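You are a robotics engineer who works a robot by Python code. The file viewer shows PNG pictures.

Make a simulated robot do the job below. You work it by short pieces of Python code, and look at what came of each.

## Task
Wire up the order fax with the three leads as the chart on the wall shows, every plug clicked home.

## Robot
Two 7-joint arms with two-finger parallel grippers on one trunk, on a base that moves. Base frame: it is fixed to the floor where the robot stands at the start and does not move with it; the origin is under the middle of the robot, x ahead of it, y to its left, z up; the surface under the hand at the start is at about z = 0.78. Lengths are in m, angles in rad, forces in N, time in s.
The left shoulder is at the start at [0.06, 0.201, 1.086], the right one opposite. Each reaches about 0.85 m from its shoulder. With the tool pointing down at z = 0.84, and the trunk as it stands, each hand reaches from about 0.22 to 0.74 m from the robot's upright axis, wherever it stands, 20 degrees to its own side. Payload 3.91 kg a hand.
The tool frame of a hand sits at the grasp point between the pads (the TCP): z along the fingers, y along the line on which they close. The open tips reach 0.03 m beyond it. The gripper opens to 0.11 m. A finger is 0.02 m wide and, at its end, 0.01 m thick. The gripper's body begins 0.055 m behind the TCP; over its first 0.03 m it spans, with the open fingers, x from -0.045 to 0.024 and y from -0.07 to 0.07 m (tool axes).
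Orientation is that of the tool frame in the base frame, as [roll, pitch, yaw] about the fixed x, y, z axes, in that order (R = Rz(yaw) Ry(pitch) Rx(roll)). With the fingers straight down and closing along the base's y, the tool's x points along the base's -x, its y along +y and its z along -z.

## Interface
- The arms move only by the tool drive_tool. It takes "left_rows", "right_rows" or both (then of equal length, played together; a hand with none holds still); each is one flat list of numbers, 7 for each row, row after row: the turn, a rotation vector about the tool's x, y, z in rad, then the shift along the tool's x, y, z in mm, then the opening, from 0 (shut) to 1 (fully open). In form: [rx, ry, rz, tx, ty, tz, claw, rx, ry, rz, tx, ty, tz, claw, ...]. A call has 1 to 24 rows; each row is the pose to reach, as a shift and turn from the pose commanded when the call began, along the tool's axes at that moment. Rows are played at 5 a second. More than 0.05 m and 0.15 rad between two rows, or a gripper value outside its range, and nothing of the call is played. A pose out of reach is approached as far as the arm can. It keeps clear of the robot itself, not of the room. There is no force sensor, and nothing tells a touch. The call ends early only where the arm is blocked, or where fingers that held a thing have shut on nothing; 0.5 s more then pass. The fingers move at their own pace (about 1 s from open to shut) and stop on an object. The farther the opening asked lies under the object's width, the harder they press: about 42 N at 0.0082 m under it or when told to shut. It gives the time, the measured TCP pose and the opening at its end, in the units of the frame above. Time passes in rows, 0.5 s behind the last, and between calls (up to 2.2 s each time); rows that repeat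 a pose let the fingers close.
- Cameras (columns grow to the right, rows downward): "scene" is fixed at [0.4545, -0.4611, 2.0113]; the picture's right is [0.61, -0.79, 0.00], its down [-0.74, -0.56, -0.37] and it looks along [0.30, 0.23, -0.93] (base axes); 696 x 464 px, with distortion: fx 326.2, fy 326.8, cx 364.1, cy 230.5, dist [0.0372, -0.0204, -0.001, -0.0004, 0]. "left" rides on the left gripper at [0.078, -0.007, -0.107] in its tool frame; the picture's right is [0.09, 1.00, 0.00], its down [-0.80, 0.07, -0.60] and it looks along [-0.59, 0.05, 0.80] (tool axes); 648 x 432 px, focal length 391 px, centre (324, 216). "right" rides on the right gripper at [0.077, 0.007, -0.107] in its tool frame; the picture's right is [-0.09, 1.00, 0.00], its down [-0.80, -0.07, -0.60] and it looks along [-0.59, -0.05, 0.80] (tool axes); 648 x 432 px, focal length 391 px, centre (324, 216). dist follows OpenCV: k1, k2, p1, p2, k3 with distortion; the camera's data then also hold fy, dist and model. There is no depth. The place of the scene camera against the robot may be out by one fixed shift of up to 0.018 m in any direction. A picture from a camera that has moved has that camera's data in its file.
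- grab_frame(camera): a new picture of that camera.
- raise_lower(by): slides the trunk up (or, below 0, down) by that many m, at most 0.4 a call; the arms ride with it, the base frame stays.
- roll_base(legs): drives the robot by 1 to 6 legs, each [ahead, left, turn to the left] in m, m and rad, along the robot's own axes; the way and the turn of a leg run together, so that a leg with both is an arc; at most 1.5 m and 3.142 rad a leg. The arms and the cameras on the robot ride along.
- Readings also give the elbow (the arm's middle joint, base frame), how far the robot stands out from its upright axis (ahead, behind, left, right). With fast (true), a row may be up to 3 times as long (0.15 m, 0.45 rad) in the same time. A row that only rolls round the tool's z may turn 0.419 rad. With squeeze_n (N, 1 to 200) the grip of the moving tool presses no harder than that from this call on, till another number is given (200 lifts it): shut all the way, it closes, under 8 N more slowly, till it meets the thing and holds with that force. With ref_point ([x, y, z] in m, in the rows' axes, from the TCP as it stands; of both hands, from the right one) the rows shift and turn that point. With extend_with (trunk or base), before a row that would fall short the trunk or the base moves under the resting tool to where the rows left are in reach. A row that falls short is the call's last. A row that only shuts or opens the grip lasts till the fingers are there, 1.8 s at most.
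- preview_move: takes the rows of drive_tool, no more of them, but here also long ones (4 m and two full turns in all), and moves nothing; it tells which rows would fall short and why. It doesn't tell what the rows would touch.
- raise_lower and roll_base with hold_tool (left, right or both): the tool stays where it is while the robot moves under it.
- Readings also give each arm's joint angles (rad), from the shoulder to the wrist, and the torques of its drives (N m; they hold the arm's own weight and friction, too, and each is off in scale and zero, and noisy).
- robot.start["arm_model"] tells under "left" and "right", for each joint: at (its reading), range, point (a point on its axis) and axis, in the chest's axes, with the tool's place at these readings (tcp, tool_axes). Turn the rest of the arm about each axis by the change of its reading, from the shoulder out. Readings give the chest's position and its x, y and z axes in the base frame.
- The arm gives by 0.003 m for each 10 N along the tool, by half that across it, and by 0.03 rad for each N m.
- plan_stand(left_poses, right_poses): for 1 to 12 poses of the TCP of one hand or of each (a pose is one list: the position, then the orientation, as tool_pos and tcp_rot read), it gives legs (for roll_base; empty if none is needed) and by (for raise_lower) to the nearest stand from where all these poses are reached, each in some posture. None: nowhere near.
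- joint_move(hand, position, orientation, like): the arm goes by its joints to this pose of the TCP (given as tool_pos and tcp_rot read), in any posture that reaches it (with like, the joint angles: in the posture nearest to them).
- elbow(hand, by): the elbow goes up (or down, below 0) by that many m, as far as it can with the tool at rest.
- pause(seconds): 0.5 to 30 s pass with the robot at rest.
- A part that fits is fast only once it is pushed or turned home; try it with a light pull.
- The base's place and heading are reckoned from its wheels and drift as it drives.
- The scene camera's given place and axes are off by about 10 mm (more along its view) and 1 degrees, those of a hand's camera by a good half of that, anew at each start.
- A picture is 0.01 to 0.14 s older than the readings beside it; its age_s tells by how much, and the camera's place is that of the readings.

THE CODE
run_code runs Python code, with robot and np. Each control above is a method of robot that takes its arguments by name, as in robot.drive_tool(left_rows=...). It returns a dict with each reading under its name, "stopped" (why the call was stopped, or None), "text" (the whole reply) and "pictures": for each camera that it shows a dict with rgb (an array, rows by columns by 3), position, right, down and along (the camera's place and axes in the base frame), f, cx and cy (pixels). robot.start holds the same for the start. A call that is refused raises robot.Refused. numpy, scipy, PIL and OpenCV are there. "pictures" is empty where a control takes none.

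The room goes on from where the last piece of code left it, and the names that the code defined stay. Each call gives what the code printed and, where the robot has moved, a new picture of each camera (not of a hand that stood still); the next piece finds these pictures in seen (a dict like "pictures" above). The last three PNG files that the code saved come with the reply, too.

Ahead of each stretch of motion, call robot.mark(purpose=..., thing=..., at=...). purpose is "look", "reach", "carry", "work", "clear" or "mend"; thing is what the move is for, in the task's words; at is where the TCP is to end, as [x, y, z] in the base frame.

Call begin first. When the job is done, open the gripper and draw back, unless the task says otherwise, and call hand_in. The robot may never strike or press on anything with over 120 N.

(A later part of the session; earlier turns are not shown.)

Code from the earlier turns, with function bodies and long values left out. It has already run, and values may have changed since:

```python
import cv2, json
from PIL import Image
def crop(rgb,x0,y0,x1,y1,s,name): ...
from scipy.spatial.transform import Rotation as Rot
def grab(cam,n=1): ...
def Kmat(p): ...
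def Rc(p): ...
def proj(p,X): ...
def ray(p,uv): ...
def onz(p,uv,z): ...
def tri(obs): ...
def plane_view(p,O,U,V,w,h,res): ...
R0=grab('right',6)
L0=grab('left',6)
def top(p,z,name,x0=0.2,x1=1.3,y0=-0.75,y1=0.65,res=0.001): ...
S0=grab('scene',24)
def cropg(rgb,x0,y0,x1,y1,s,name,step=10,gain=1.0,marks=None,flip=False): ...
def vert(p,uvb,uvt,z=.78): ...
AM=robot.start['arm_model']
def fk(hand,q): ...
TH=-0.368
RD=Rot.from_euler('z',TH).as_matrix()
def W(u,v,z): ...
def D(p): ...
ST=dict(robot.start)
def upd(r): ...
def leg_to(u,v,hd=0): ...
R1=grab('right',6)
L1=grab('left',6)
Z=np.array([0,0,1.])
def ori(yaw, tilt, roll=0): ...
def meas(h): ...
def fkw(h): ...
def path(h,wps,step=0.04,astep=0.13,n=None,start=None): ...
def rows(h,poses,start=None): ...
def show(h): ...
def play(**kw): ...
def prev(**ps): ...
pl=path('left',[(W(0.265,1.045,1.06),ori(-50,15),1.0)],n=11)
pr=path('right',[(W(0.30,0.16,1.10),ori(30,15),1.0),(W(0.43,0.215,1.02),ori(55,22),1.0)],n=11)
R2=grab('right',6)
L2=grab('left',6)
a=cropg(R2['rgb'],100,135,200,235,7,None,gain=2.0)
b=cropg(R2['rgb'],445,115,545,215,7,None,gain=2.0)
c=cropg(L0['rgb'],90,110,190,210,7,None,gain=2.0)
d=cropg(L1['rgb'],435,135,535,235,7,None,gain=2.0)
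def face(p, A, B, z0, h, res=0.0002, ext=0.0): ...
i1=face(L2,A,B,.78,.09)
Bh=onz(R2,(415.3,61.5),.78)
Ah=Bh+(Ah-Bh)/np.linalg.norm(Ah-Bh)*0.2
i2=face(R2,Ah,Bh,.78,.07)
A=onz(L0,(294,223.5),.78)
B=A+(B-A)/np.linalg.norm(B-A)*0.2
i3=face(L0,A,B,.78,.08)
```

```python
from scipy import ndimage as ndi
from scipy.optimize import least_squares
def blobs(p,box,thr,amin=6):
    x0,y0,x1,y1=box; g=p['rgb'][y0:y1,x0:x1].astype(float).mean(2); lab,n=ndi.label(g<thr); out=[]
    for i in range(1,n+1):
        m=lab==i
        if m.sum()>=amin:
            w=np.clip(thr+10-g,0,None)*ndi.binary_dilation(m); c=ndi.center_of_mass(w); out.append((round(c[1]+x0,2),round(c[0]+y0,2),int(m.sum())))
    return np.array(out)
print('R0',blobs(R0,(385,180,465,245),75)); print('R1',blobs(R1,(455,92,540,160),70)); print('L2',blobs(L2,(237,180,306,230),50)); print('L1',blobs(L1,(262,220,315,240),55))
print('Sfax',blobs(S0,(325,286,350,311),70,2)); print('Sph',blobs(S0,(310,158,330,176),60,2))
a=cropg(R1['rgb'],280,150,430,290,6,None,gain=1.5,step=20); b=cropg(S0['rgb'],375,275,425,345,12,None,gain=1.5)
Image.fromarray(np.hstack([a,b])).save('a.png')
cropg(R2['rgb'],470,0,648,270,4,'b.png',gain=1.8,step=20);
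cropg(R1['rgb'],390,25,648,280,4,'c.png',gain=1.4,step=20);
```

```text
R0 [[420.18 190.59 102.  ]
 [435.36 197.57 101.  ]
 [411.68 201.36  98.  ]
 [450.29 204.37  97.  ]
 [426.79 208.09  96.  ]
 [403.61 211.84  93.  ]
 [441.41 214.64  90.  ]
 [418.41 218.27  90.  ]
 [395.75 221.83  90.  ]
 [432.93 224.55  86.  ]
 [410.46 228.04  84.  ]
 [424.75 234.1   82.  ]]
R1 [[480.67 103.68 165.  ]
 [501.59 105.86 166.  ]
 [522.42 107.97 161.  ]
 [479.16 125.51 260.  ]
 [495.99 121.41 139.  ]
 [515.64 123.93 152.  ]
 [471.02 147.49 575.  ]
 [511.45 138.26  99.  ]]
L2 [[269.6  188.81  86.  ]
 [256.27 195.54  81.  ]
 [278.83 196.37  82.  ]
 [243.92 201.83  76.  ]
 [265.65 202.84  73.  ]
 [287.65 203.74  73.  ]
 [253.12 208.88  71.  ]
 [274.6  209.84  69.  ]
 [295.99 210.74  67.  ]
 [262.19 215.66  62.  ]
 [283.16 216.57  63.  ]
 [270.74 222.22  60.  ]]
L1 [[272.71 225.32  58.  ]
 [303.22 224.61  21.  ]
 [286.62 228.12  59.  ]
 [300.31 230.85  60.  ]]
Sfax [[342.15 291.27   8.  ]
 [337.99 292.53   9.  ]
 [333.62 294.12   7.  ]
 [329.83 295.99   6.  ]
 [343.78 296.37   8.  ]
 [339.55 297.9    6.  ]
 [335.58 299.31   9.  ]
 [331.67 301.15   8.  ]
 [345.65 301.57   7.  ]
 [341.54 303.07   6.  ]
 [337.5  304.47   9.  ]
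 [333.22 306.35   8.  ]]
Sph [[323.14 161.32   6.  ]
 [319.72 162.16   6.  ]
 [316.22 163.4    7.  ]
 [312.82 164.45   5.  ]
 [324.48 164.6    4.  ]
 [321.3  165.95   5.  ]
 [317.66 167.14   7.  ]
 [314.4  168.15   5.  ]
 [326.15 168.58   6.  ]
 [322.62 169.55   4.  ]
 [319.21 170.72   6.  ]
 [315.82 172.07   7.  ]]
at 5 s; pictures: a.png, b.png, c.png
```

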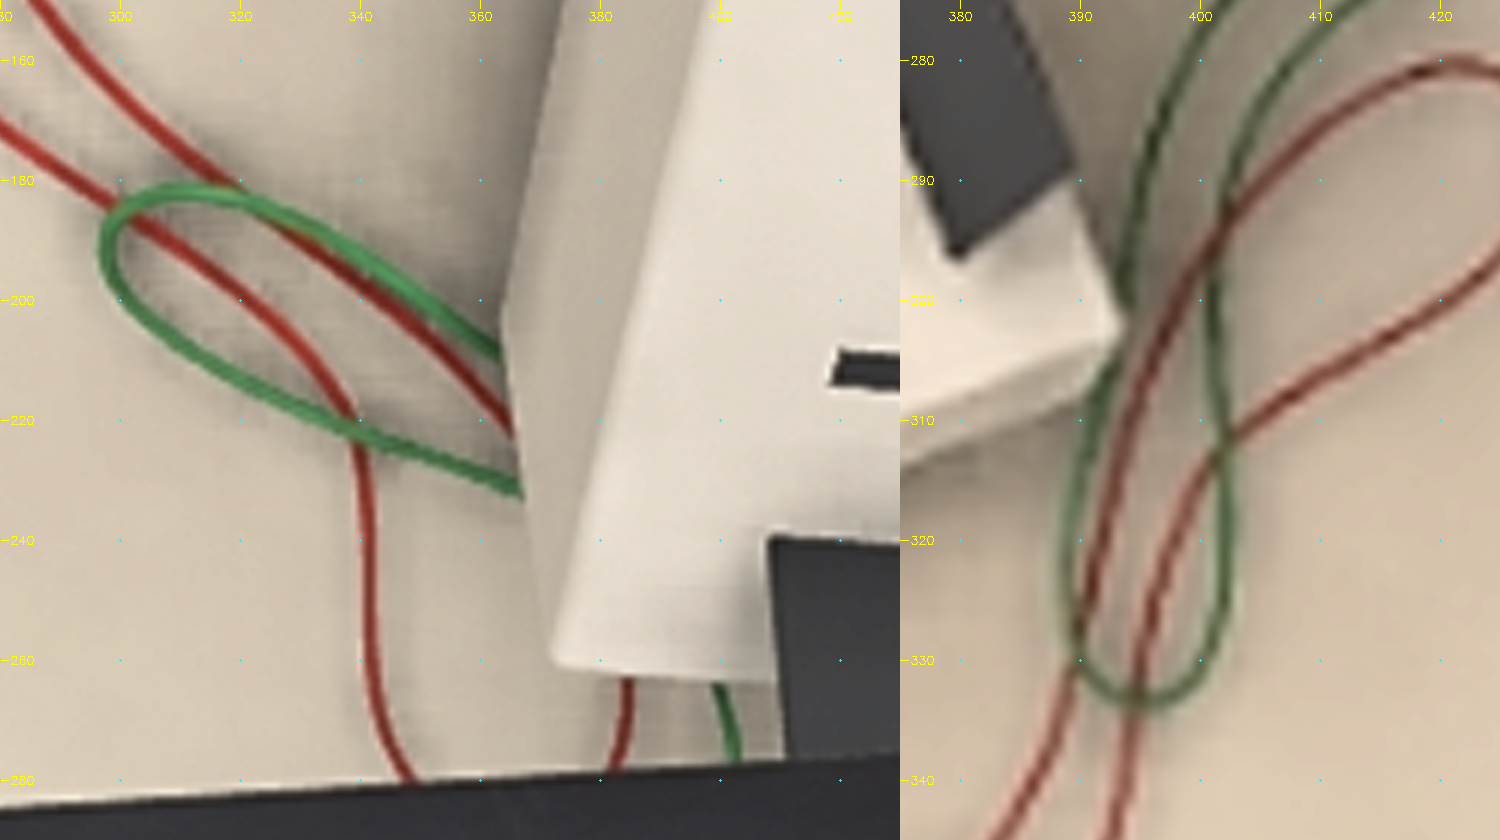

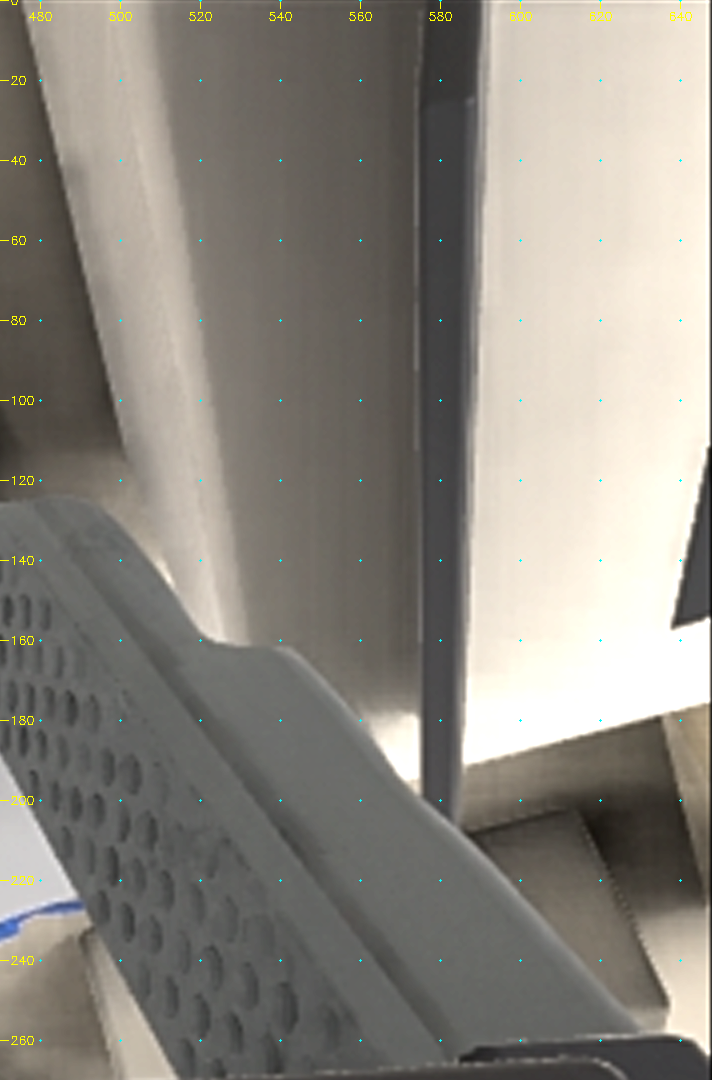

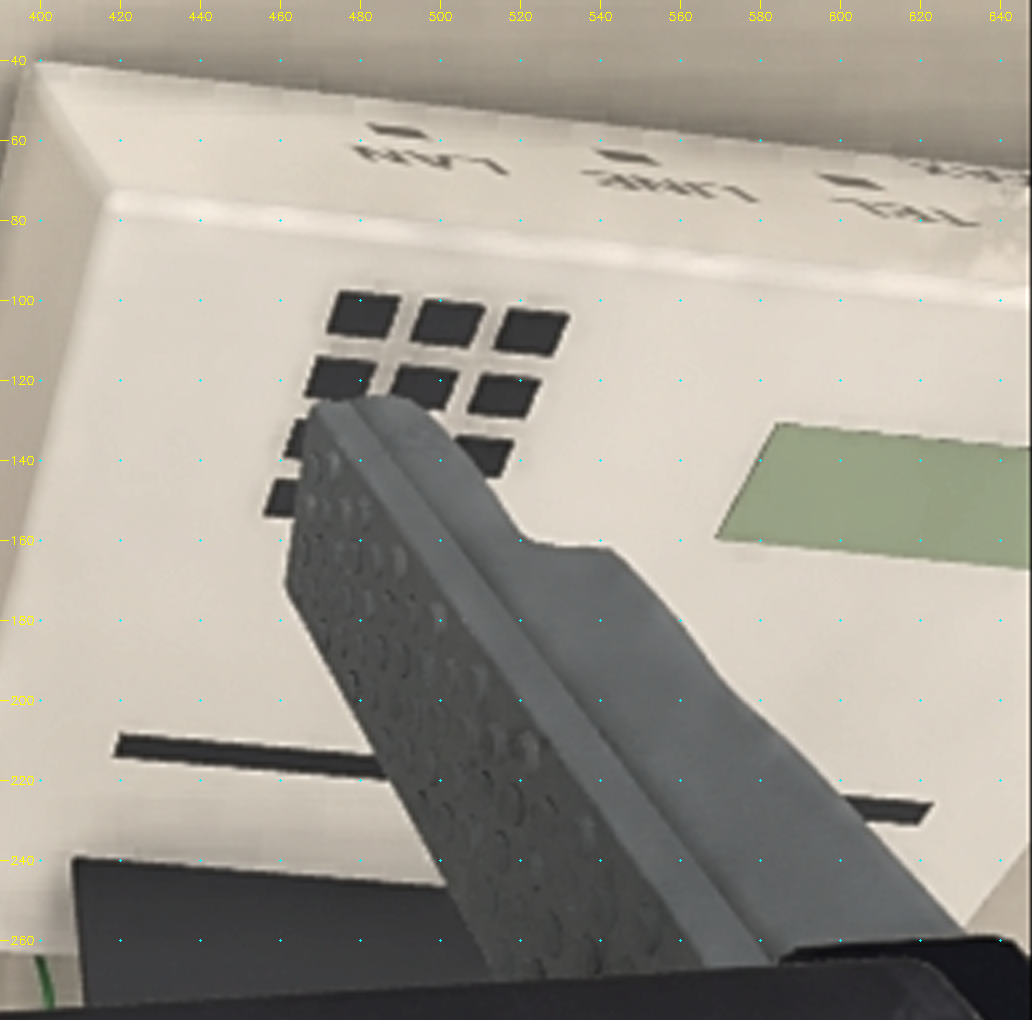

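```python
def nomount(h):
    s=1 if h=='right' else -1; a=np.radians(36.42); Rz=Rot.from_euler('z',s*0.0888).as_matrix()
    return Rz@np.array([0.078,0,-0.1068]), Rz@np.array([[0,1,0],[-np.cos(a),0,-np.sin(a)],[-np.sin(a),0,np.cos(a)]]).T
def tool_of(p,h):
    t,R=nomount(h); Rt=Rot.from_matrix(Rc(p)@R.T).as_matrix(); return p['position']-Rt@t,Rt
def mk(p,pos,R):
    q=dict(p); q['position']=pos; q['right'],q['down'],q['along']=R.T; return q
def rv(v): return Rot.from_rotvec(v).as_matrix()
def mount(h,m):
    t,R=nomount(h); return t+m[:3], rv(m[3:])@R
PICS={'R0':(R0,'right',0),'L0':(L0,'left',0),'R1':(R1,'right',1),'L1':(L1,'left',1),'R2':(R2,'right',1),'L2':(L2,'left',1),'S':(S0,'scene',None)}
OBS={
'k00':{'R0':(420.18,190.59),'R1':(480.67,103.68),'S':(333.22,306.35)},
'k01':{'R0':(435.36,197.57),'R1':(501.59,105.86),'S':(331.67,301.15)},
'k02':{'R0':(450.29,204.37),'R1':(522.42,107.97),'S':(329.83,295.99)},
'k12':{'R0':(441.41,214.64),'R1':(515.64,123.93),'S':(333.62,294.12)},
'k30':{'R0':(395.75,221.83),'S':(345.65,301.57)},'k32':{'R0':(424.75,234.1),'S':(342.15,291.27)},
'slotR':{'R0':(342.8,259.8),'R1':(419.1,211.2),'S':(368.5,300.3)},
'slotLb':{'R1':(620,231.3),'R2':(637.8,157.3),'S':(347.5,242.1)},
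'dispA':{'R0':(489.5,235.7),'R1':(584,130.5),'S':(328,276.8)},'dispB':{'R0':(471.7,253.6),'R1':(569,159.3),'S':(335.6,274)},
'trayfoot':{'R1':(408,239),'S':(379.3,297.3)},'traytop':{'R2':(582,24.5),'S':(388.8,289.8)},
'LAN':{'R0':(437.4,149.3),'R1':(489.5,57.8)},
'red1':{'R0':(249,115),'R1':(280.3,97.2),'S':(365.8,354.5)},'red2':{'R0':(215,113.3),'R1':(249,107.8),'S':(373.8,363.2)},
'g1':{'R2':(308.2,65),'S':(412.2,262.2)},'g2':{'R2':(263.6,64.5),'S':(422.4,263.5)},
'b1':{'L1':(219.8,252),'S':(363,181)},'b2':{'L1':(195.5,252),'S':(368.2,187.8)},
'p00':{'L2':(269.6,188.81),'S':(312.82,164.45)},'p02':{'L2':(243.92,201.83),'S':(315.82,172.07)},
'p30':{'L2':(295.99,210.74),'S':(323.14,161.32),'L1':(300.31,230.85)},'p31':{'L2':(283.16,216.57),'S':(324.48,164.8),'L1':(286.62,228.12)},'p32':{'L2':(270.74,222.22),'S':(326.15,168.58),'L1':(272.71,225.32)},
'exBL':{'L2':(230,239.5),'L1':(386.5,228),'S':(282,139.7)},'exFL':{'L1':(424,78),'S':(249.3,156)},
'hubFR':{'R2':(415.5,61.5),'S':(388.5,256.5)},'hubBRt':{'R2':(304.5,189),'S':(419.3,234)},
'phFLb':{'L2':(322,81.5)},
}
del OBS['phFLb']
for n,b0,b1 in (('EXT3',(176,194,191,206),(215,3,245,13)),('EXT2',(217,209,232,221),(275,9,300,18)),('EXT1',(256,223,270,234),(332,15,358,24))):
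    print(n,blobs(L0,b0,70),blobs(L1,b1,70))
FING={'right':dict(c=[(169,149.6),(184.2,193),(467.1,125.8),(461,171.8)],e=[(162.2,235),(484.3,215)]),'left':dict(c=[(163.6,122),(171.5,168.3),(464.4,145.4),(450.2,188.5)],e=[(146.6,210),(473,235)])}
cropg(L1['rgb'],180,0,400,70,6,'a.png',gain=1.8);
```

```text
EXT3 [[183.36 199.95  39.  ]] []
EXT2 [[224.4  214.82  37.  ]] []
EXT1 [[263.25 228.85  33.  ]] [[342.18  19.08   7.  ]]
at 5 s; pictures: a.png
```

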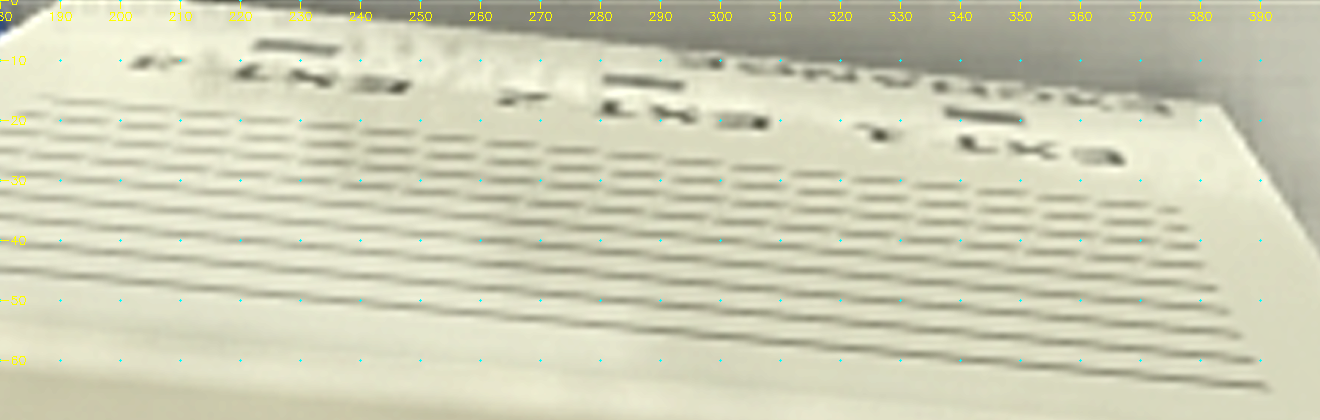

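```python
OBS.update({'EXT3':{'L0':(183.36,199.95),'L1':(229.3,7.8)},'EXT2':{'L0':(224.4,214.82),'L1':(287.2,13.5)},'EXT1':{'L0':(263.25,228.85),'L1':(344,19.2)},'exFLb':{'L0':(294,223.5),'L1':(383.3,17.3)}})
LOOSE={'exBL':3,'exFL':3,'hubFR':2,'hubBRt':3,'traytop':3,'trayfoot':2}
ZREL={'EXT1':.04,'EXT2':.04,'EXT3':.04,'LAN':.04,'exFLb':0,'hubFR':0,'red1':.0145,'red2':.0145,'g1':.0145,'g2':.0145,'b1':.0145,'b2':.0145}
def run_ba(ref=1,verbose=True):
    names=list(OBS); pn=[k for k in PICS if PICS[k][1]!='scene']; stands=sorted({PICS[k][2] for k in pn}-{ref})
    X0=np.array([tri([(PICS[k][0],uv) for k,uv in OBS[n].items()])[0] for n in names])
    n0=21; n1=n0+6*len(pn); n2=n1+3*len(stands)
    def cams(x):
        M={'right':mount('right',x[0:6]),'left':mount('left',x[6:12])}; C={}
        for k,(p,h,s) in PICS.items():
            if h=='scene': C[k]=mk(p,p['position']+x[12:15],rv(x[15:18])@Rc(p)); continue
            i=n0+6*pn.index(k); t,R=p.get('tool') or tool_of(p,h); t=t+x[i:i+3]; R=rv(x[i+3:i+6])@R
            if s!=ref:
                j=n1+3*stands.index(s); Rz=rv([0,0,x[j+2]]); t=Rz@t+[x[j],x[j+1],0]; R=Rz@R
            C[k]=mk(p,t+R@M[h][0],R@M[h][1])
        return M,C
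    def res(x):
        M,C=cams(x); X=x[n2:].reshape(-1,3); r=[]
        for n,Xi in zip(names,X):
            for k,uv in OBS[n].items(): r+=list((proj(C[k],Xi)-uv)/0.35/LOOSE.get(n,1))
            if n in ZREL: r.append((Xi[2]-x[18]-ZREL[n])/0.001)
        for h in M:
            c=mk(R0,*M[h]); w,zt=x[19],x[20]
            r+=list(((proj(c,[[w,-.055,zt],[-w,-.055,zt],[w,.055,zt],[-w,.055,zt]])-FING[h]['c'])/0.6).ravel())
            for s,e in zip((-1,1),FING[h]['e']):
                a,b=proj(c,[[-w,s*.055,zt],[-w,s*.055,0]]); d=(b-a)/np.linalg.norm(b-a); r.append((d[0]*(e[1]-a[1])-d[1]*(e[0]-a[0]))/0.6)
        r+=list(x[:18]/np.array([.004]*3+[.01]*3+[.004]*3+[.01]*3+[.015]*3+[.017]*3))+[(x[18]-.78)/.004,(x[19]-.01)/.0005,(x[20]-.03)/.0007]
        r+=list(x[n0:n1]/np.tile([.001]*3+[.0015]*3,len(pn)))+list(x[n1:n2]/np.tile([.005,.005,.008],len(stands)))
        return np.array(r)
    x0=np.r_[np.zeros(18),.78,.01,.03,np.zeros(n2-n0),X0.ravel()]
    s=least_squares(res,x0,x_scale=0.001,loss='soft_l1',f_scale=2); x=s.x; sd=np.sqrt(np.diag(np.linalg.inv(s.jac.T@s.jac)))
    M,C=cams(x); X=dict(zip(names,x[n2:].reshape(-1,3)))
    print('cost',s.cost,len(s.fun)); print('R',x[:6],sd[:6]); print('L',x[6:12],sd[6:12]); print('S',x[12:18]); print('desk,w,zt',x[18:21],sd[18:21],'stands',x[n1:n2])
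    if verbose:
        for n in names: print(n,D(X[n]),{k:np.round(proj(C[k],X[n])-uv,1).tolist() for k,uv in OBS[n].items()})
    return M,C,X,x
MNT,CAM,PT,xba=run_ba()
```

```text
cost 17.392347451050043 248
R [-0.0054  0.0018  0.0045  0.0003 -0.0075 -0.0015] [0.0006 0.0006 0.0008 0.0033 0.0046 0.0023]
L [-0.0065  0.0029  0.0044 -0.0082 -0.0082  0.0018] [0.0004 0.0006 0.0008 0.0034 0.0035 0.0025]
S [-0.0008  0.0081  0.0242 -0.0103  0.0097  0.0022]
desk,w,zt [0.7776 0.0096 0.0297] [0.002  0.0001 0.0007] stands [ 0.0023 -0.0003  0.002 ]
k00 [0.1609 0.3    0.8988] {'R0': [0.1, -0.0], 'R1': [-0.1, 0.1], 'S': [-0.1, -0.0]}
k01 [0.1646 0.3187 0.8985] {'R0': [0.1, -0.0], 'R1': [-0.1, 0.1], 'S': [-0.2, -0.1]}
k02 [0.1679 0.3372 0.8989] {'R0': [0.1, 0.0], 'R1': [-0.1, 0.0], 'S': [-0.2, -0.1]}
k12 [0.183  0.3348 0.8981] {'R0': [0.1, -0.0], 'R1': [-0.0, 0.0], 'S': [0.2, 0.1]}
k30 [0.2053 0.2917 0.8983] {'R0': [-0.0, 0.0], 'S': [-0.0, -0.0]}
k32 [0.2125 0.329  0.8981] {'R0': [-0.0, 0.0], 'S': [-0.1, -0.1]}
slotR [0.2746 0.2539 0.8978] {'R0': [-0.1, -0.1], 'R1': [0.2, 0.1], 'S': [0.0, 0.1]}
slotLb [0.3205 0.4751 0.8983] {'R1': [0.0, 0.0], 'R2': [0.0, -0.1], 'S': [0.1, -0.1]}
dispA [0.1953 0.3994 0.8971] {'R0': [-0.2, -0.0], 'R1': [0.2, 0.0], 'S': [-0.1, -0.0]}
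dispB [0.224  0.3933 0.8984] {'R0': [0.1, 0.1], 'R1': [-0.1, -0.1], 'S': [0.2, 0.0]}
trayfoot [0.3121 0.2437 0.8978] {'R1': [-0.0, 0.0], 'S': [-0.0, -0.0]}
traytop [0.3435 0.2391 0.9805] {'R2': [0.0, -0.1], 'S': [0.6, -0.8]}
LAN [0.1464 0.3325 0.8177] {'R0': [-0.1, -0.0], 'R1': [0.1, 0.0]}
red1 [0.1776 0.1113 0.7923] {'R0': [-0.1, 0.0], 'R1': [0.1, -0.1], 'S': [0.1, 0.0]}
red2 [0.1869 0.0729 0.792 ] {'R0': [0.0, 0.2], 'R1': [-0.1, -0.2], 'S': [0.1, -0.1]}
g1 [0.511  0.3042 0.7922] {'R2': [0.1, -0.0], 'S': [0.3, -0.1]}
g2 [0.5407 0.2779 0.7918] {'R2': [0.0, 0.1], 'S': [0.1, 0.4]}
b1 [0.5334 0.7159 0.792 ] {'L1': [-0.0, 0.0], 'S': [-0.1, 0.0]}
b2 [0.5362 0.6761 0.7922] {'L1': [-0.0, -0.1], 'S': [0.1, -0.1]}
p00 [0.3736 0.8544 0.866 ] {'L2': [0.0, 0.0], 'S': [-0.1, 0.1]}
p02 [0.3675 0.8166 0.8653] {'L2': [-0.0, -0.0], 'S': [0.0, -0.0]}
p30 [0.418  0.8462 0.8655] {'L2': [0.0, 0.0], 'S': [-0.1, -0.0], 'L1': [-0.0, -0.0]}
p31 [0.4146 0.8278 0.8657] {'L2': [-0.0, 0.0], 'S': [0.0, 0.1], 'L1': [0.0, -0.0]}
p32 [0.4114 0.8091 0.8657] {'L2': [0.0, 0.0], 'S': [-0.1, -0.0], 'L1': [-0.0, -0.0]}
exBL [0.3017 0.924  0.9994] {'L2': [-0.5, -0.8], 'L1': [-0.1, 1.6], 'S': [0.1, 0.3]}
exFL [0.1665 0.9269 0.9939] {'L1': [-0.0, -0.0], 'S': [0.0, -0.0]}
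hubFR [0.4406 0.3759 0.7776] {'R2': [-0.2, 0.1], 'S': [-1.2, 0.7]}
hubBRt [0.5776 0.3719 0.8602] {'R2': [-0.0, 0.0], 'S': [-0.0, -0.0]}
EXT3 [0.1634 0.7568 0.8178] {'L0': [-0.0, -0.1], 'L1': [0.0, 0.0]}
EXT2 [0.1636 0.8171 0.8178] {'L0': [0.1, -0.0], 'L1': [-0.0, 0.0]}
EXT1 [0.1638 0.8775 0.8176] {'L0': [0.1, 0.0], 'L1': [-0.0, 0.0]}
exFLb [0.1647 0.9255 0.7772] {'L0': [-0.1, 0.1], 'L1': [0.1, -0.1]}
at 5 s; pictures: none, as the robot has not moved
```

```python
ZD=xba[18]
def cal(p,h):
    if h=='scene': return mk(p,CAM['S']['position'],Rc(CAM['S']))
    t,R=p.get('tool') or tool_of(p,h); return mk(p,t+R@MNT[h][0],R@MNT[h][1])
C=CAM
print('fax',D(onz(C['R1'],(398,40),ZD)),D(onz(C['L0'],(25,139),ZD)),D(onz(C['R2'],(487,50),ZD)),D(onz(C['R2'],(501,114),ZD)),D(onz(C['R1'],(372,261),.896)))
print('socks',[D(onz(C['R1'],q,ZD+.04)) for q in [(489.5,57.8),(546.5,64),(603,70.2)]])
print('phone',[D(onz(C['L2'],q,ZD)) for q in [(322,81.5),(253,124),(399,178)]],[D(onz(C['L2'],q,.864)) for q in [(302,267),(407,227),(235,219)]],D(onz(C['R2'],(613,202),ZD)))
print('exch',D(onz(C['L2'],(264.5,55),ZD)),D(onz(C['L1'],(110,49),.995)),D(onz(C['S'],(288,223.5),ZD)))
print('hub',D(onz(C['R2'],(466,132),ZD)),D(onz(C['R2'],(304,132),ZD)),D(onz(C['R2'],(406,253),.86)),D(onz(C['R2'],(441.3,115),ZD+.04)),D(onz(C['S'],(363,210.5),.86)))
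print('rail',D(onz(C['R2'],(125,0),ZD)),[D(onz(C['R2'],(303,175),z)) for z in (.83,.85)],'edge',D(onz(C['R1'],(167,0),ZD)),D(onz(C['R1'],(247,286),ZD)),D(onz(C['R0'],(420,0),ZD)),D(onz(C['L0'],(450,192),ZD)),D(onz(C['S'],(496,305),ZD)))
# boxes: front centre u,v, yaw, depth, width, z0,z1
BOX={'fax':[0.158,0.3895,-11.5,0.215,0.29,ZD,0.898],'exch':[0.1636,0.817,0,0.137,0.218,ZD,0.998],'hub':[0.44,0.474,0,0.138,0.2,ZD,0.861],'phone':[0.344,0.866,-9.8,0.177,0.16,ZD,0.866],'rail':[0.578,0.63,0,0.02,1.2,ZD,0.845],'desk':[0.01,0.9,0,0.65,1.8,ZD-.03,ZD],'wall':[0.68,0.6,0,0.1,3,0,2]}
def allbox():
    B=dict(BOX); f=B['fax']; a=np.radians(f[2]); B['tray']=[f[0]+0.178*np.cos(a),f[1]+0.178*np.sin(a),f[2],0.037,0.228,0.898,0.982]
    f=B['phone']; a=np.radians(f[2]); B['handset']=[f[0]-0.05*np.sin(a),f[1]+0.05*np.cos(a),f[2],0.17,0.05,0.866,0.90]; return B
def bframe(b):
    R=RD@rv([0,0,np.radians(b[2])]); return W(b[0],b[1],(b[5]+b[6])/2)+R[:,0]*b[3]/2,R,np.array([b[3],b[4],b[6]-b[5]])/2
SG=np.array([[i,j,k] for i in(-1,1) for j in(-1,1) for k in(-1,1)]); ED=[(a,b) for a in range(8) for b in range(a) if np.abs(SG[a]-SG[b]).sum()==2]
def overlay(p,boxes,name,win=None,s=2,gain=1.5,marks=None,step=50):
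    x0,y0,x1,y1=win or (0,0,p['rgb'].shape[1],p['rgb'].shape[0]); im=cropg(p['rgb'],x0,y0,x1,y1,s,None,step=step,gain=gain,marks=marks)
    for c,R,hs in boxes:
        X=c+(SG*hs)@R.T; ok=(X-p['position'])@p['along']>0.02; uv=(proj(p,X)-[x0,y0])*s
        for a,b in ED:
            if ok[a] and ok[b]: cv2.line(im,tuple(np.round(uv[a]).astype(int).tolist()),tuple(np.round(uv[b]).astype(int).tolist()),(255,0,255),1)
    if name: Image.fromarray(im).save(name)
    return im
def plugbox(c,R):  # c: centre of the boot's front face; R: x along the plug, y the wide way, z the thin way
    return [(c-R[:,0]*PL[0]/2,R,np.array(PL[:3])/2),(c+R[:,0]*PL[3]/2,R,np.array(PL[3:])/2)]
PL=[0.0215,0.0145,0.011,0.015,0.0117,0.008]
def pR(yaw,roll=0,pitch=0): return RD@Rot.from_euler('xyz',[roll,pitch,yaw],degrees=True).as_matrix()
for a,b in (((308.3,54.3),(308,75.5)),((262.6,53.2),(264.8,75.3))):
    A=D(onz(C['R2'],a,ZD+.0145));B=D(onz(C['R2'],b,ZD+.0145)); print(A,B,np.linalg.norm(B-A),np.degrees(np.arctan2(*(B-A)[1::-1])))
bs=[bframe(b) for k,b in allbox().items() if k not in('wall','desk','rail')]
Image.fromarray(np.vstack([overlay(C['R2'],bs,None,(0,0,648,300)),overlay(C['L2'],bs,None,(0,0,648,300))])).save('a.png')
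overlay(C['S'],bs,'b.png',(230,110,460,390),4,1.2)
g1=onz(C['R2'],(308,75.5),ZD+.0145)-Z*.00725; g2=onz(C['R2'],(264.8,75.3),ZD+.0145)-Z*.00725
overlay(C['R2'],plugbox(g1,pR(48,90))+plugbox(g2,pR(48,90)),'c.png',(240,20,335,100),12,1.9);
```

```text
fax [0.1311 0.2457 0.7776] [0.1899 0.5321 0.7776] [0.3847 0.4083 0.7776] [0.4024 0.498  0.7776] [0.344  0.2035 0.896 ]
socks [array([0.1464, 0.3324, 0.8176]), array([0.1576, 0.3917, 0.8176]), array([0.1689, 0.4516, 0.8176])]
phone [array([0.3621, 0.9428, 0.7776]), array([0.3447, 0.8458, 0.7776]), array([0.5372, 0.9123, 0.7776])] [array([0.5077, 0.7575, 0.864 ]), array([0.5323, 0.9164, 0.864 ]), array([0.3794, 0.782 , 0.864 ])] [0.336  0.7953 0.7776]
exch [0.3011 0.9233 0.7776] [0.1654 0.7092 0.995 ] [0.1669 0.7133 0.7776]
hub [0.4428 0.4995 0.7776] [0.5816 0.3757 0.7776] [0.5773 0.575  0.86  ] [0.4406 0.4141 0.8176] [0.4445 0.5694 0.86  ]
rail [0.5869 0.172  0.7776] [array([0.5899, 0.383 , 0.83  ]), array([0.5721, 0.3637, 0.85  ])] edge [0.0726 0.0086 0.7776] [0.4965 0.0051 0.7776] [0.0128 0.2581 0.7776] [0.004  1.1154 0.7776] [0.6895 0.0046 0.7776]
[0.5037 0.2961 0.7921] [0.5188 0.3125 0.7921] 0.02228586773796647 47.3445297739954
[0.5326 0.2694 0.7921] [0.5482 0.2863 0.7921] 0.023068639344508916 47.32999622717578
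at 5 s; pictures: a.png, b.png, c.png
```

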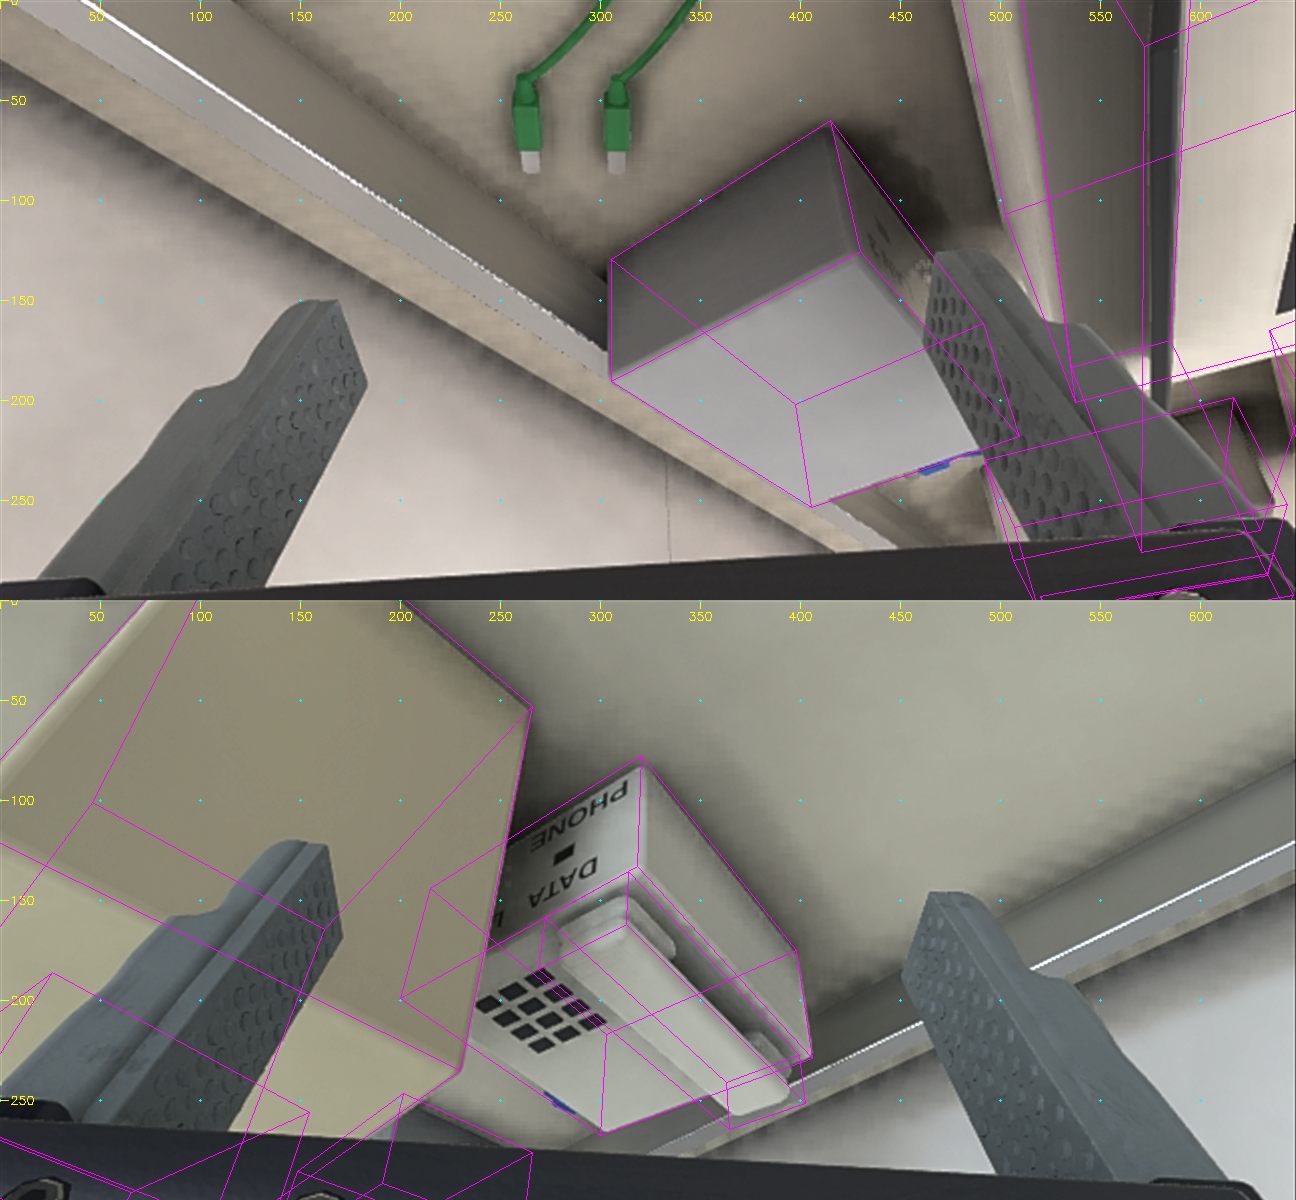

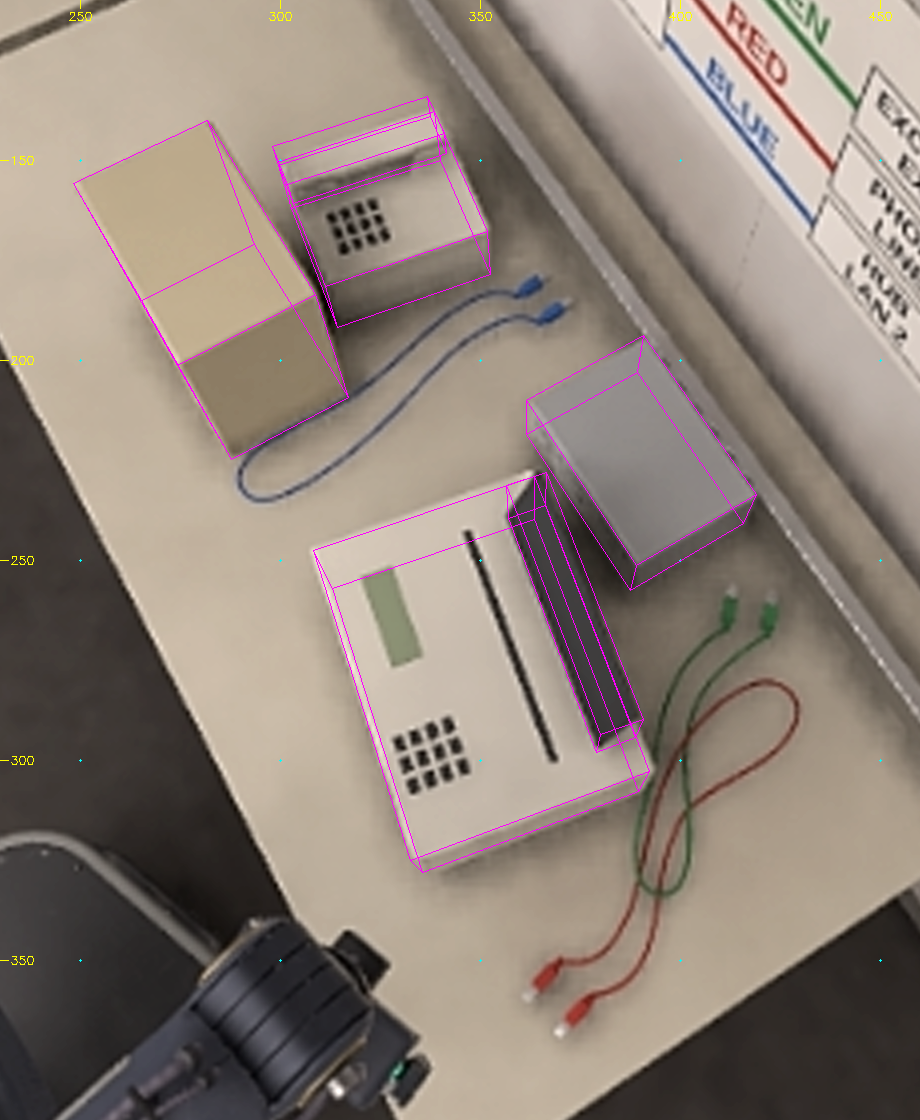

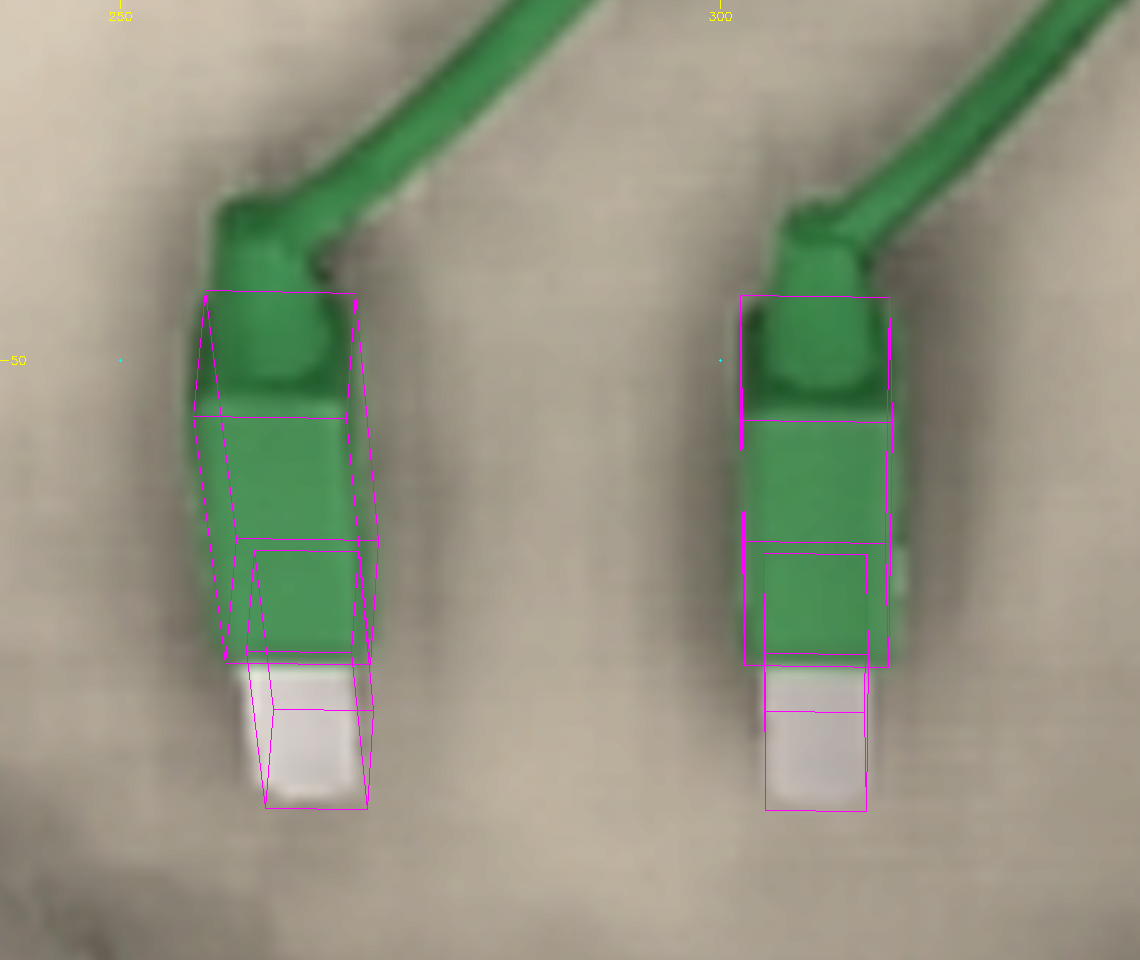

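```python
PL=[0.0225,0.014,0.011,0.014,0.0117,0.008]
print('legs',[D(onz(C['L0'],q,0)) for q in [(412,86),(407,93),(421,91),(437,99),(446,104)]], 'desk left end',D(onz(C['L1'],(647,117),ZD)),D(onz(C['L1'],(575,236),ZD)))
def boxpts(x0,x1,y0,y1,z0,z1,d=0.008):
    g=[np.linspace(a,b,max(2,int((b-a)/d)+1)) for a,b in((x0,x1),(y0,y1),(z0,z1))]; P=np.stack(np.meshgrid(*g,indexing='ij'),-1); m=np.zeros(P.shape[:3],bool)
    m[[0,-1]]=1; m[:,[0,-1]]=1; m[:,:,[0,-1]]=1; return P[m]
def handpts(h,gap):
    t,R=MNT[h]; g=gap/2
    return {'finger':np.vstack([boxpts(-.01,.01,g,g+.01,.01,.03,.004),boxpts(-.01,.01,-g-.01,-g,.01,.03,.004),boxpts(-.01,.01,g,g+.016,-.055,.01),boxpts(-.01,.01,-g-.016,-g,-.055,.01)]),
     'body':np.vstack([boxpts(-.024,.024,-.068,.068,-.125,-.055),boxpts(-.047,-.024,-.03,.03,-.13,-.06),boxpts(-.037,.037,-.037,.037,-.17,-.125)]),
     'cam':t+boxpts(-.024,.024,-.024,.024,-.03,.003)@R.T}
def sdf(P,b):
    c,R,hs=bframe(b); q=np.abs((P-c)@R)-hs; return np.linalg.norm(np.maximum(q,0),axis=1)+np.minimum(q.max(1),0)
def chest(stand=None):
    if stand is None: return np.array(ST['chest position']),np.array(ST['chest axes']).T
    return W(stand[0],stand[1],stand[3] if len(stand)>3 else ST['chest position'][2]),RD@rv([0,0,stand[2]])
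def ik(h,p,R,stand=None,q0=None):
    c,Cc=chest(stand); pt=Cc.T@(p-c); Rt=Cc.T@R; q0=np.array(ST[h+'_joint angles'] if q0 is None else q0); rg=np.array(AM[h]['range'])
    def f(q):
        a,b,_,_=fk(h,q); return np.r_[(a-pt)*100,Rot.from_matrix(b@Rt.T).as_rotvec()*30,(q-q0)*0.05]
    s=least_squares(f,np.clip(q0,rg[:,0]+.03,rg[:,1]-.03),bounds=(rg[:,0]+.02,rg[:,1]-.02),max_nfev=40); return s.x,np.linalg.norm(s.fun[:6])/100
def clear(h,p,R,gap,stand=None,q0=None,arm=True,lim=0.03):
    parts={k:(p+v@R.T,0) for k,v in handpts(h,gap).items()}; q=e=None; c,Cc=chest(stand)
    if arm:
        q,e=ik(h,p,R,stand,q0); J=c+fk(h,q)[2]@Cc.T; t=np.linspace(0,1,20)[:,None]
        parts['fore']=(J[3]+(J[5]-J[3])*t,0.05); parts['upper']=(J[1]+(J[3]-J[1])*t,0.06)
    B=allbox(); cd=D(c-Cc[:,0]*0.11); B['chest']=[cd[0],cd[1],np.degrees(np.arctan2(Cc[1,0],Cc[0,0])-TH),0.305,0.44,c[2]-.35,c[2]-.165]
    out={}
    for k,(P,r) in parts.items():
        for n,b in B.items():
            d=sdf(P,b).min()-r
            if d<lim: out[k+'-'+n]=round(float(d),4)
    return out,(None if q is None else np.round(q,2)),(None if e is None else round(float(e),4))
def grasp_pose(c,yaw,tilt,back=0.0195,zc=0.0015):
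    # c: boot's front centre; the lowest finger corner goes 'back' behind it, zc above the desk
    R=ori(yaw,tilt); f=pR(yaw)[:,0]; k=c-f*back; k[2]=ZD+zc; return k-R@[0.0096,0,0.0297],R
for st in [(-.27,.52,0),(-.235,.52,0),(-.235,.42,0),(-.24,.42,.2),(-.25,.42,.3),(-.25,.46,.3),(-.24,.36,.1),(-.25,.42,.3,1.14)]:
    for g in (g1,g2): print(st,clear('right',*grasp_pose(g,47.3,30),0.035,st))
```

```text
legs [array([0.0493, 1.2494, 0.    ]), array([0.076 , 1.2476, 0.    ]), array([0.0501, 1.2854, 0.    ]), array([0.049, 1.349, 0.   ]), array([0.0498, 1.3866, 0.    ])] desk left end [0.254  1.3017 0.7776] [0.4627 1.3028 0.7776]
(-0.27, 0.52, 0) ({'finger-desk': 0.001, 'fore-tray': -0.0293}, array([ 0.2 ,  1.64, -0.01,  0.05,  0.14,  1.11, -1.12]), 0.0074)
(-0.27, 0.52, 0) ({'finger-rail': 0.0112, 'finger-desk': 0.001, 'body-rail': 0.0199, 'fore-tray': -0.0208}, array([ 0.22,  1.63,  0.02,  0.05,  0.11,  1.08, -1.15]), 0.0356)
(-0.235, 0.52, 0) ({'finger-desk': 0.001, 'fore-tray': -0.0067}, array([ 0.21,  1.4 , -0.01,  0.56,  0.17,  0.86, -1.18]), 0.0)
(-0.235, 0.52, 0) ({'finger-rail': 0.0112, 'finger-desk': 0.001, 'body-rail': 0.0199, 'fore-tray': -0.0167}, array([ 0.24,  1.62, -0.  ,  0.05,  0.14,  1.13, -1.16]), 0.0067)
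(-0.235, 0.42, 0) ({'finger-desk': 0.001, 'fore-tray': 0.001}, array([ 0.04,  1.41, -0.05,  0.65,  0.16,  0.74, -1.03]), 0.0)
(-0.235, 0.42, 0) ({'finger-rail': 0.0112, 'finger-desk': 0.001, 'body-rail': 0.0199, 'fore-tray': 0.0057}, array([ 0.09,  1.59, -0.04,  0.23,  0.14,  0.98, -1.03]), 0.0)
(-0.24, 0.42, 0.2) ({'finger-desk': 0.001, 'fore-tray': 0.0098}, array([ 0.25,  1.22, -0.05,  0.92,  0.22,  0.61, -1.12]), 0.0)
(-0.24, 0.42, 0.2) ({'finger-rail': 0.0112, 'finger-desk': 0.001, 'body-rail': 0.0199, 'fore-tray': 0.0259}, array([ 0.3 ,  1.31, -0.04,  0.68,  0.2 ,  0.76, -1.12]), 0.0)
(-0.25, 0.42, 0.3) ({'finger-desk': 0.001, 'fore-tray': 0.0112}, array([ 0.37,  1.16, -0.04,  0.97,  0.25,  0.59, -1.16]), 0.0)
(-0.25, 0.42, 0.3) ({'finger-rail': 0.0112, 'finger-desk': 0.001, 'body-rail': 0.0199, 'fore-tray': 0.0279}, array([ 0.41,  1.25, -0.04,  0.74,  0.23,  0.73, -1.16]), 0.0)
(-0.25, 0.46, 0.3) ({'finger-desk': 0.001, 'fore-tray': 0.0089}, array([ 0.44,  1.14, -0.02,  0.95,  0.26,  0.63, -1.22]), 0.0)
(-0.25, 0.46, 0.3) ({'finger-rail': 0.0112, 'finger-desk': 0.001, 'body-rail': 0.0199, 'fore-tray': 0.0226}, array([ 0.47,  1.24, -0.03,  0.7 ,  0.24,  0.79, -1.22]), 0.0)
(-0.24, 0.36, 0.1) ({'finger-desk': 0.001, 'fore-tray': 0.0075}, array([ 0.04,  1.36, -0.08,  0.76,  0.18,  0.65, -0.96]), 0.0)
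(-0.24, 0.36, 0.1) ({'finger-rail': 0.0112, 'finger-desk': 0.001, 'body-rail': 0.0199, 'fore-tray': 0.0236}, array([ 0.09,  1.47, -0.07,  0.48,  0.16,  0.81, -0.97]), 0.0)
(-0.25, 0.42, 0.3, 1.14) ({'finger-desk': 0.001, 'fore-tray': 0.0139}, array([ 0.41,  1.28, -0.01,  0.89,  0.25,  0.55, -1.2 ]), 0.0)
(-0.25, 0.42, 0.3, 1.14) ({'finger-rail': 0.0112, 'finger-desk': 0.001, 'body-rail': 0.0199}, array([ 0.44,  1.37, -0.02,  0.64,  0.23,  0.71, -1.19]), 0.0)
at 5 s; pictures: none, as the robot has not moved
```

```python
p,R=grasp_pose(g1,47.3,30,zc=0.04)
robot.mark(purpose='reach',thing='green lead, first plug',at=p.tolist())
r=upd(robot.roll_base(legs=[leg_to(-0.25,0.42,0.25)])); print(ST['robot x, y, heading'],ST['time']); show('right')
pr=path('right',[(p+Z*0.07,R,0.4),(p,R,0.33)])
for w in pr[::2]+[pr[-1]]: print(clear('right',w[0],w[1],w[2]*.11))
prev(right=pr)
R3=grab('right',4)
```

```text
[0.1773, -0.0135, -0.118] 7.0
right desk [0.5022 0.2887 1.0217] yaw 68.8 z [ 0.1357  0.3462 -0.9283] gap 0.11 q [0.182, 1.03, -0.077, 0.527, 0.082, 1.36, -1.213] tau [-6.93, -20.53, 1.71, -6.54, 0.41, -0.12, -0.23] t 7.0
({}, array([ 0.19,  1.01, -0.08,  0.65,  0.1 ,  1.22, -1.16]), 0.0)
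({}, array([ 0.21,  0.98, -0.09,  0.9 ,  0.18,  0.88, -1.07]), 0.0)
({}, array([ 0.25,  1.06, -0.08,  0.97,  0.23,  0.69, -1.07]), 0.0)
({}, array([ 0.28,  1.12, -0.06,  0.95,  0.23,  0.66, -1.1 ]), 0.0)
every row is in reach
at 7 s; pictures: scene, right, left
```

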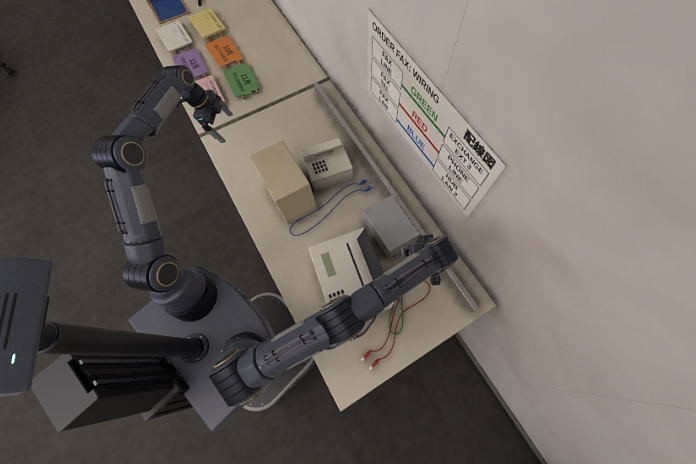

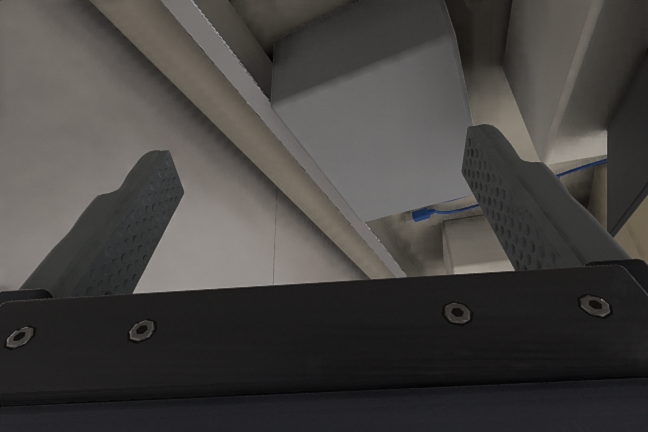

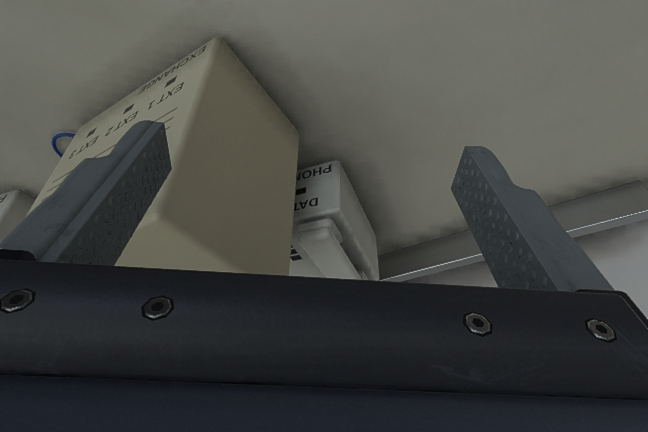

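```python
L3=grab('left',4)
r=play(right=pr)
def snap(h,n=6):
    p=grab(h,n); p['st']=dict(ST); return p
R4=snap('right'); c=cal(R4,'right')
print(D(tool_of(R4,'right')[0]),D(fkw('right')[0]),D(pr[-1][0]),ST['chest position'])
overlay(c,plugbox(g1,pR(47.3,90))+plugbox(g2,pR(47.3,90)),'a.png',(180,0,420,200),5,1.9,step=20);
```

```text
right desk [0.4996 0.294  0.8466] yaw 47.4 z [ 0.3368  0.3689 -0.8663] gap 0.0358 q [0.291, 1.112, -0.033, 0.967, 0.195, 0.646, -1.086] tau [-6.66, -20.62, 2.31, -5.74, 0.24, -0.14, -0.23] t 8.7
[0.5004 0.2951 0.8471] [0.4978 0.294  0.8461] [0.5011 0.2934 0.8481] [0.1805, -0.0118, 1.0854]
at 9 s; pictures: scene, right, a.png
```

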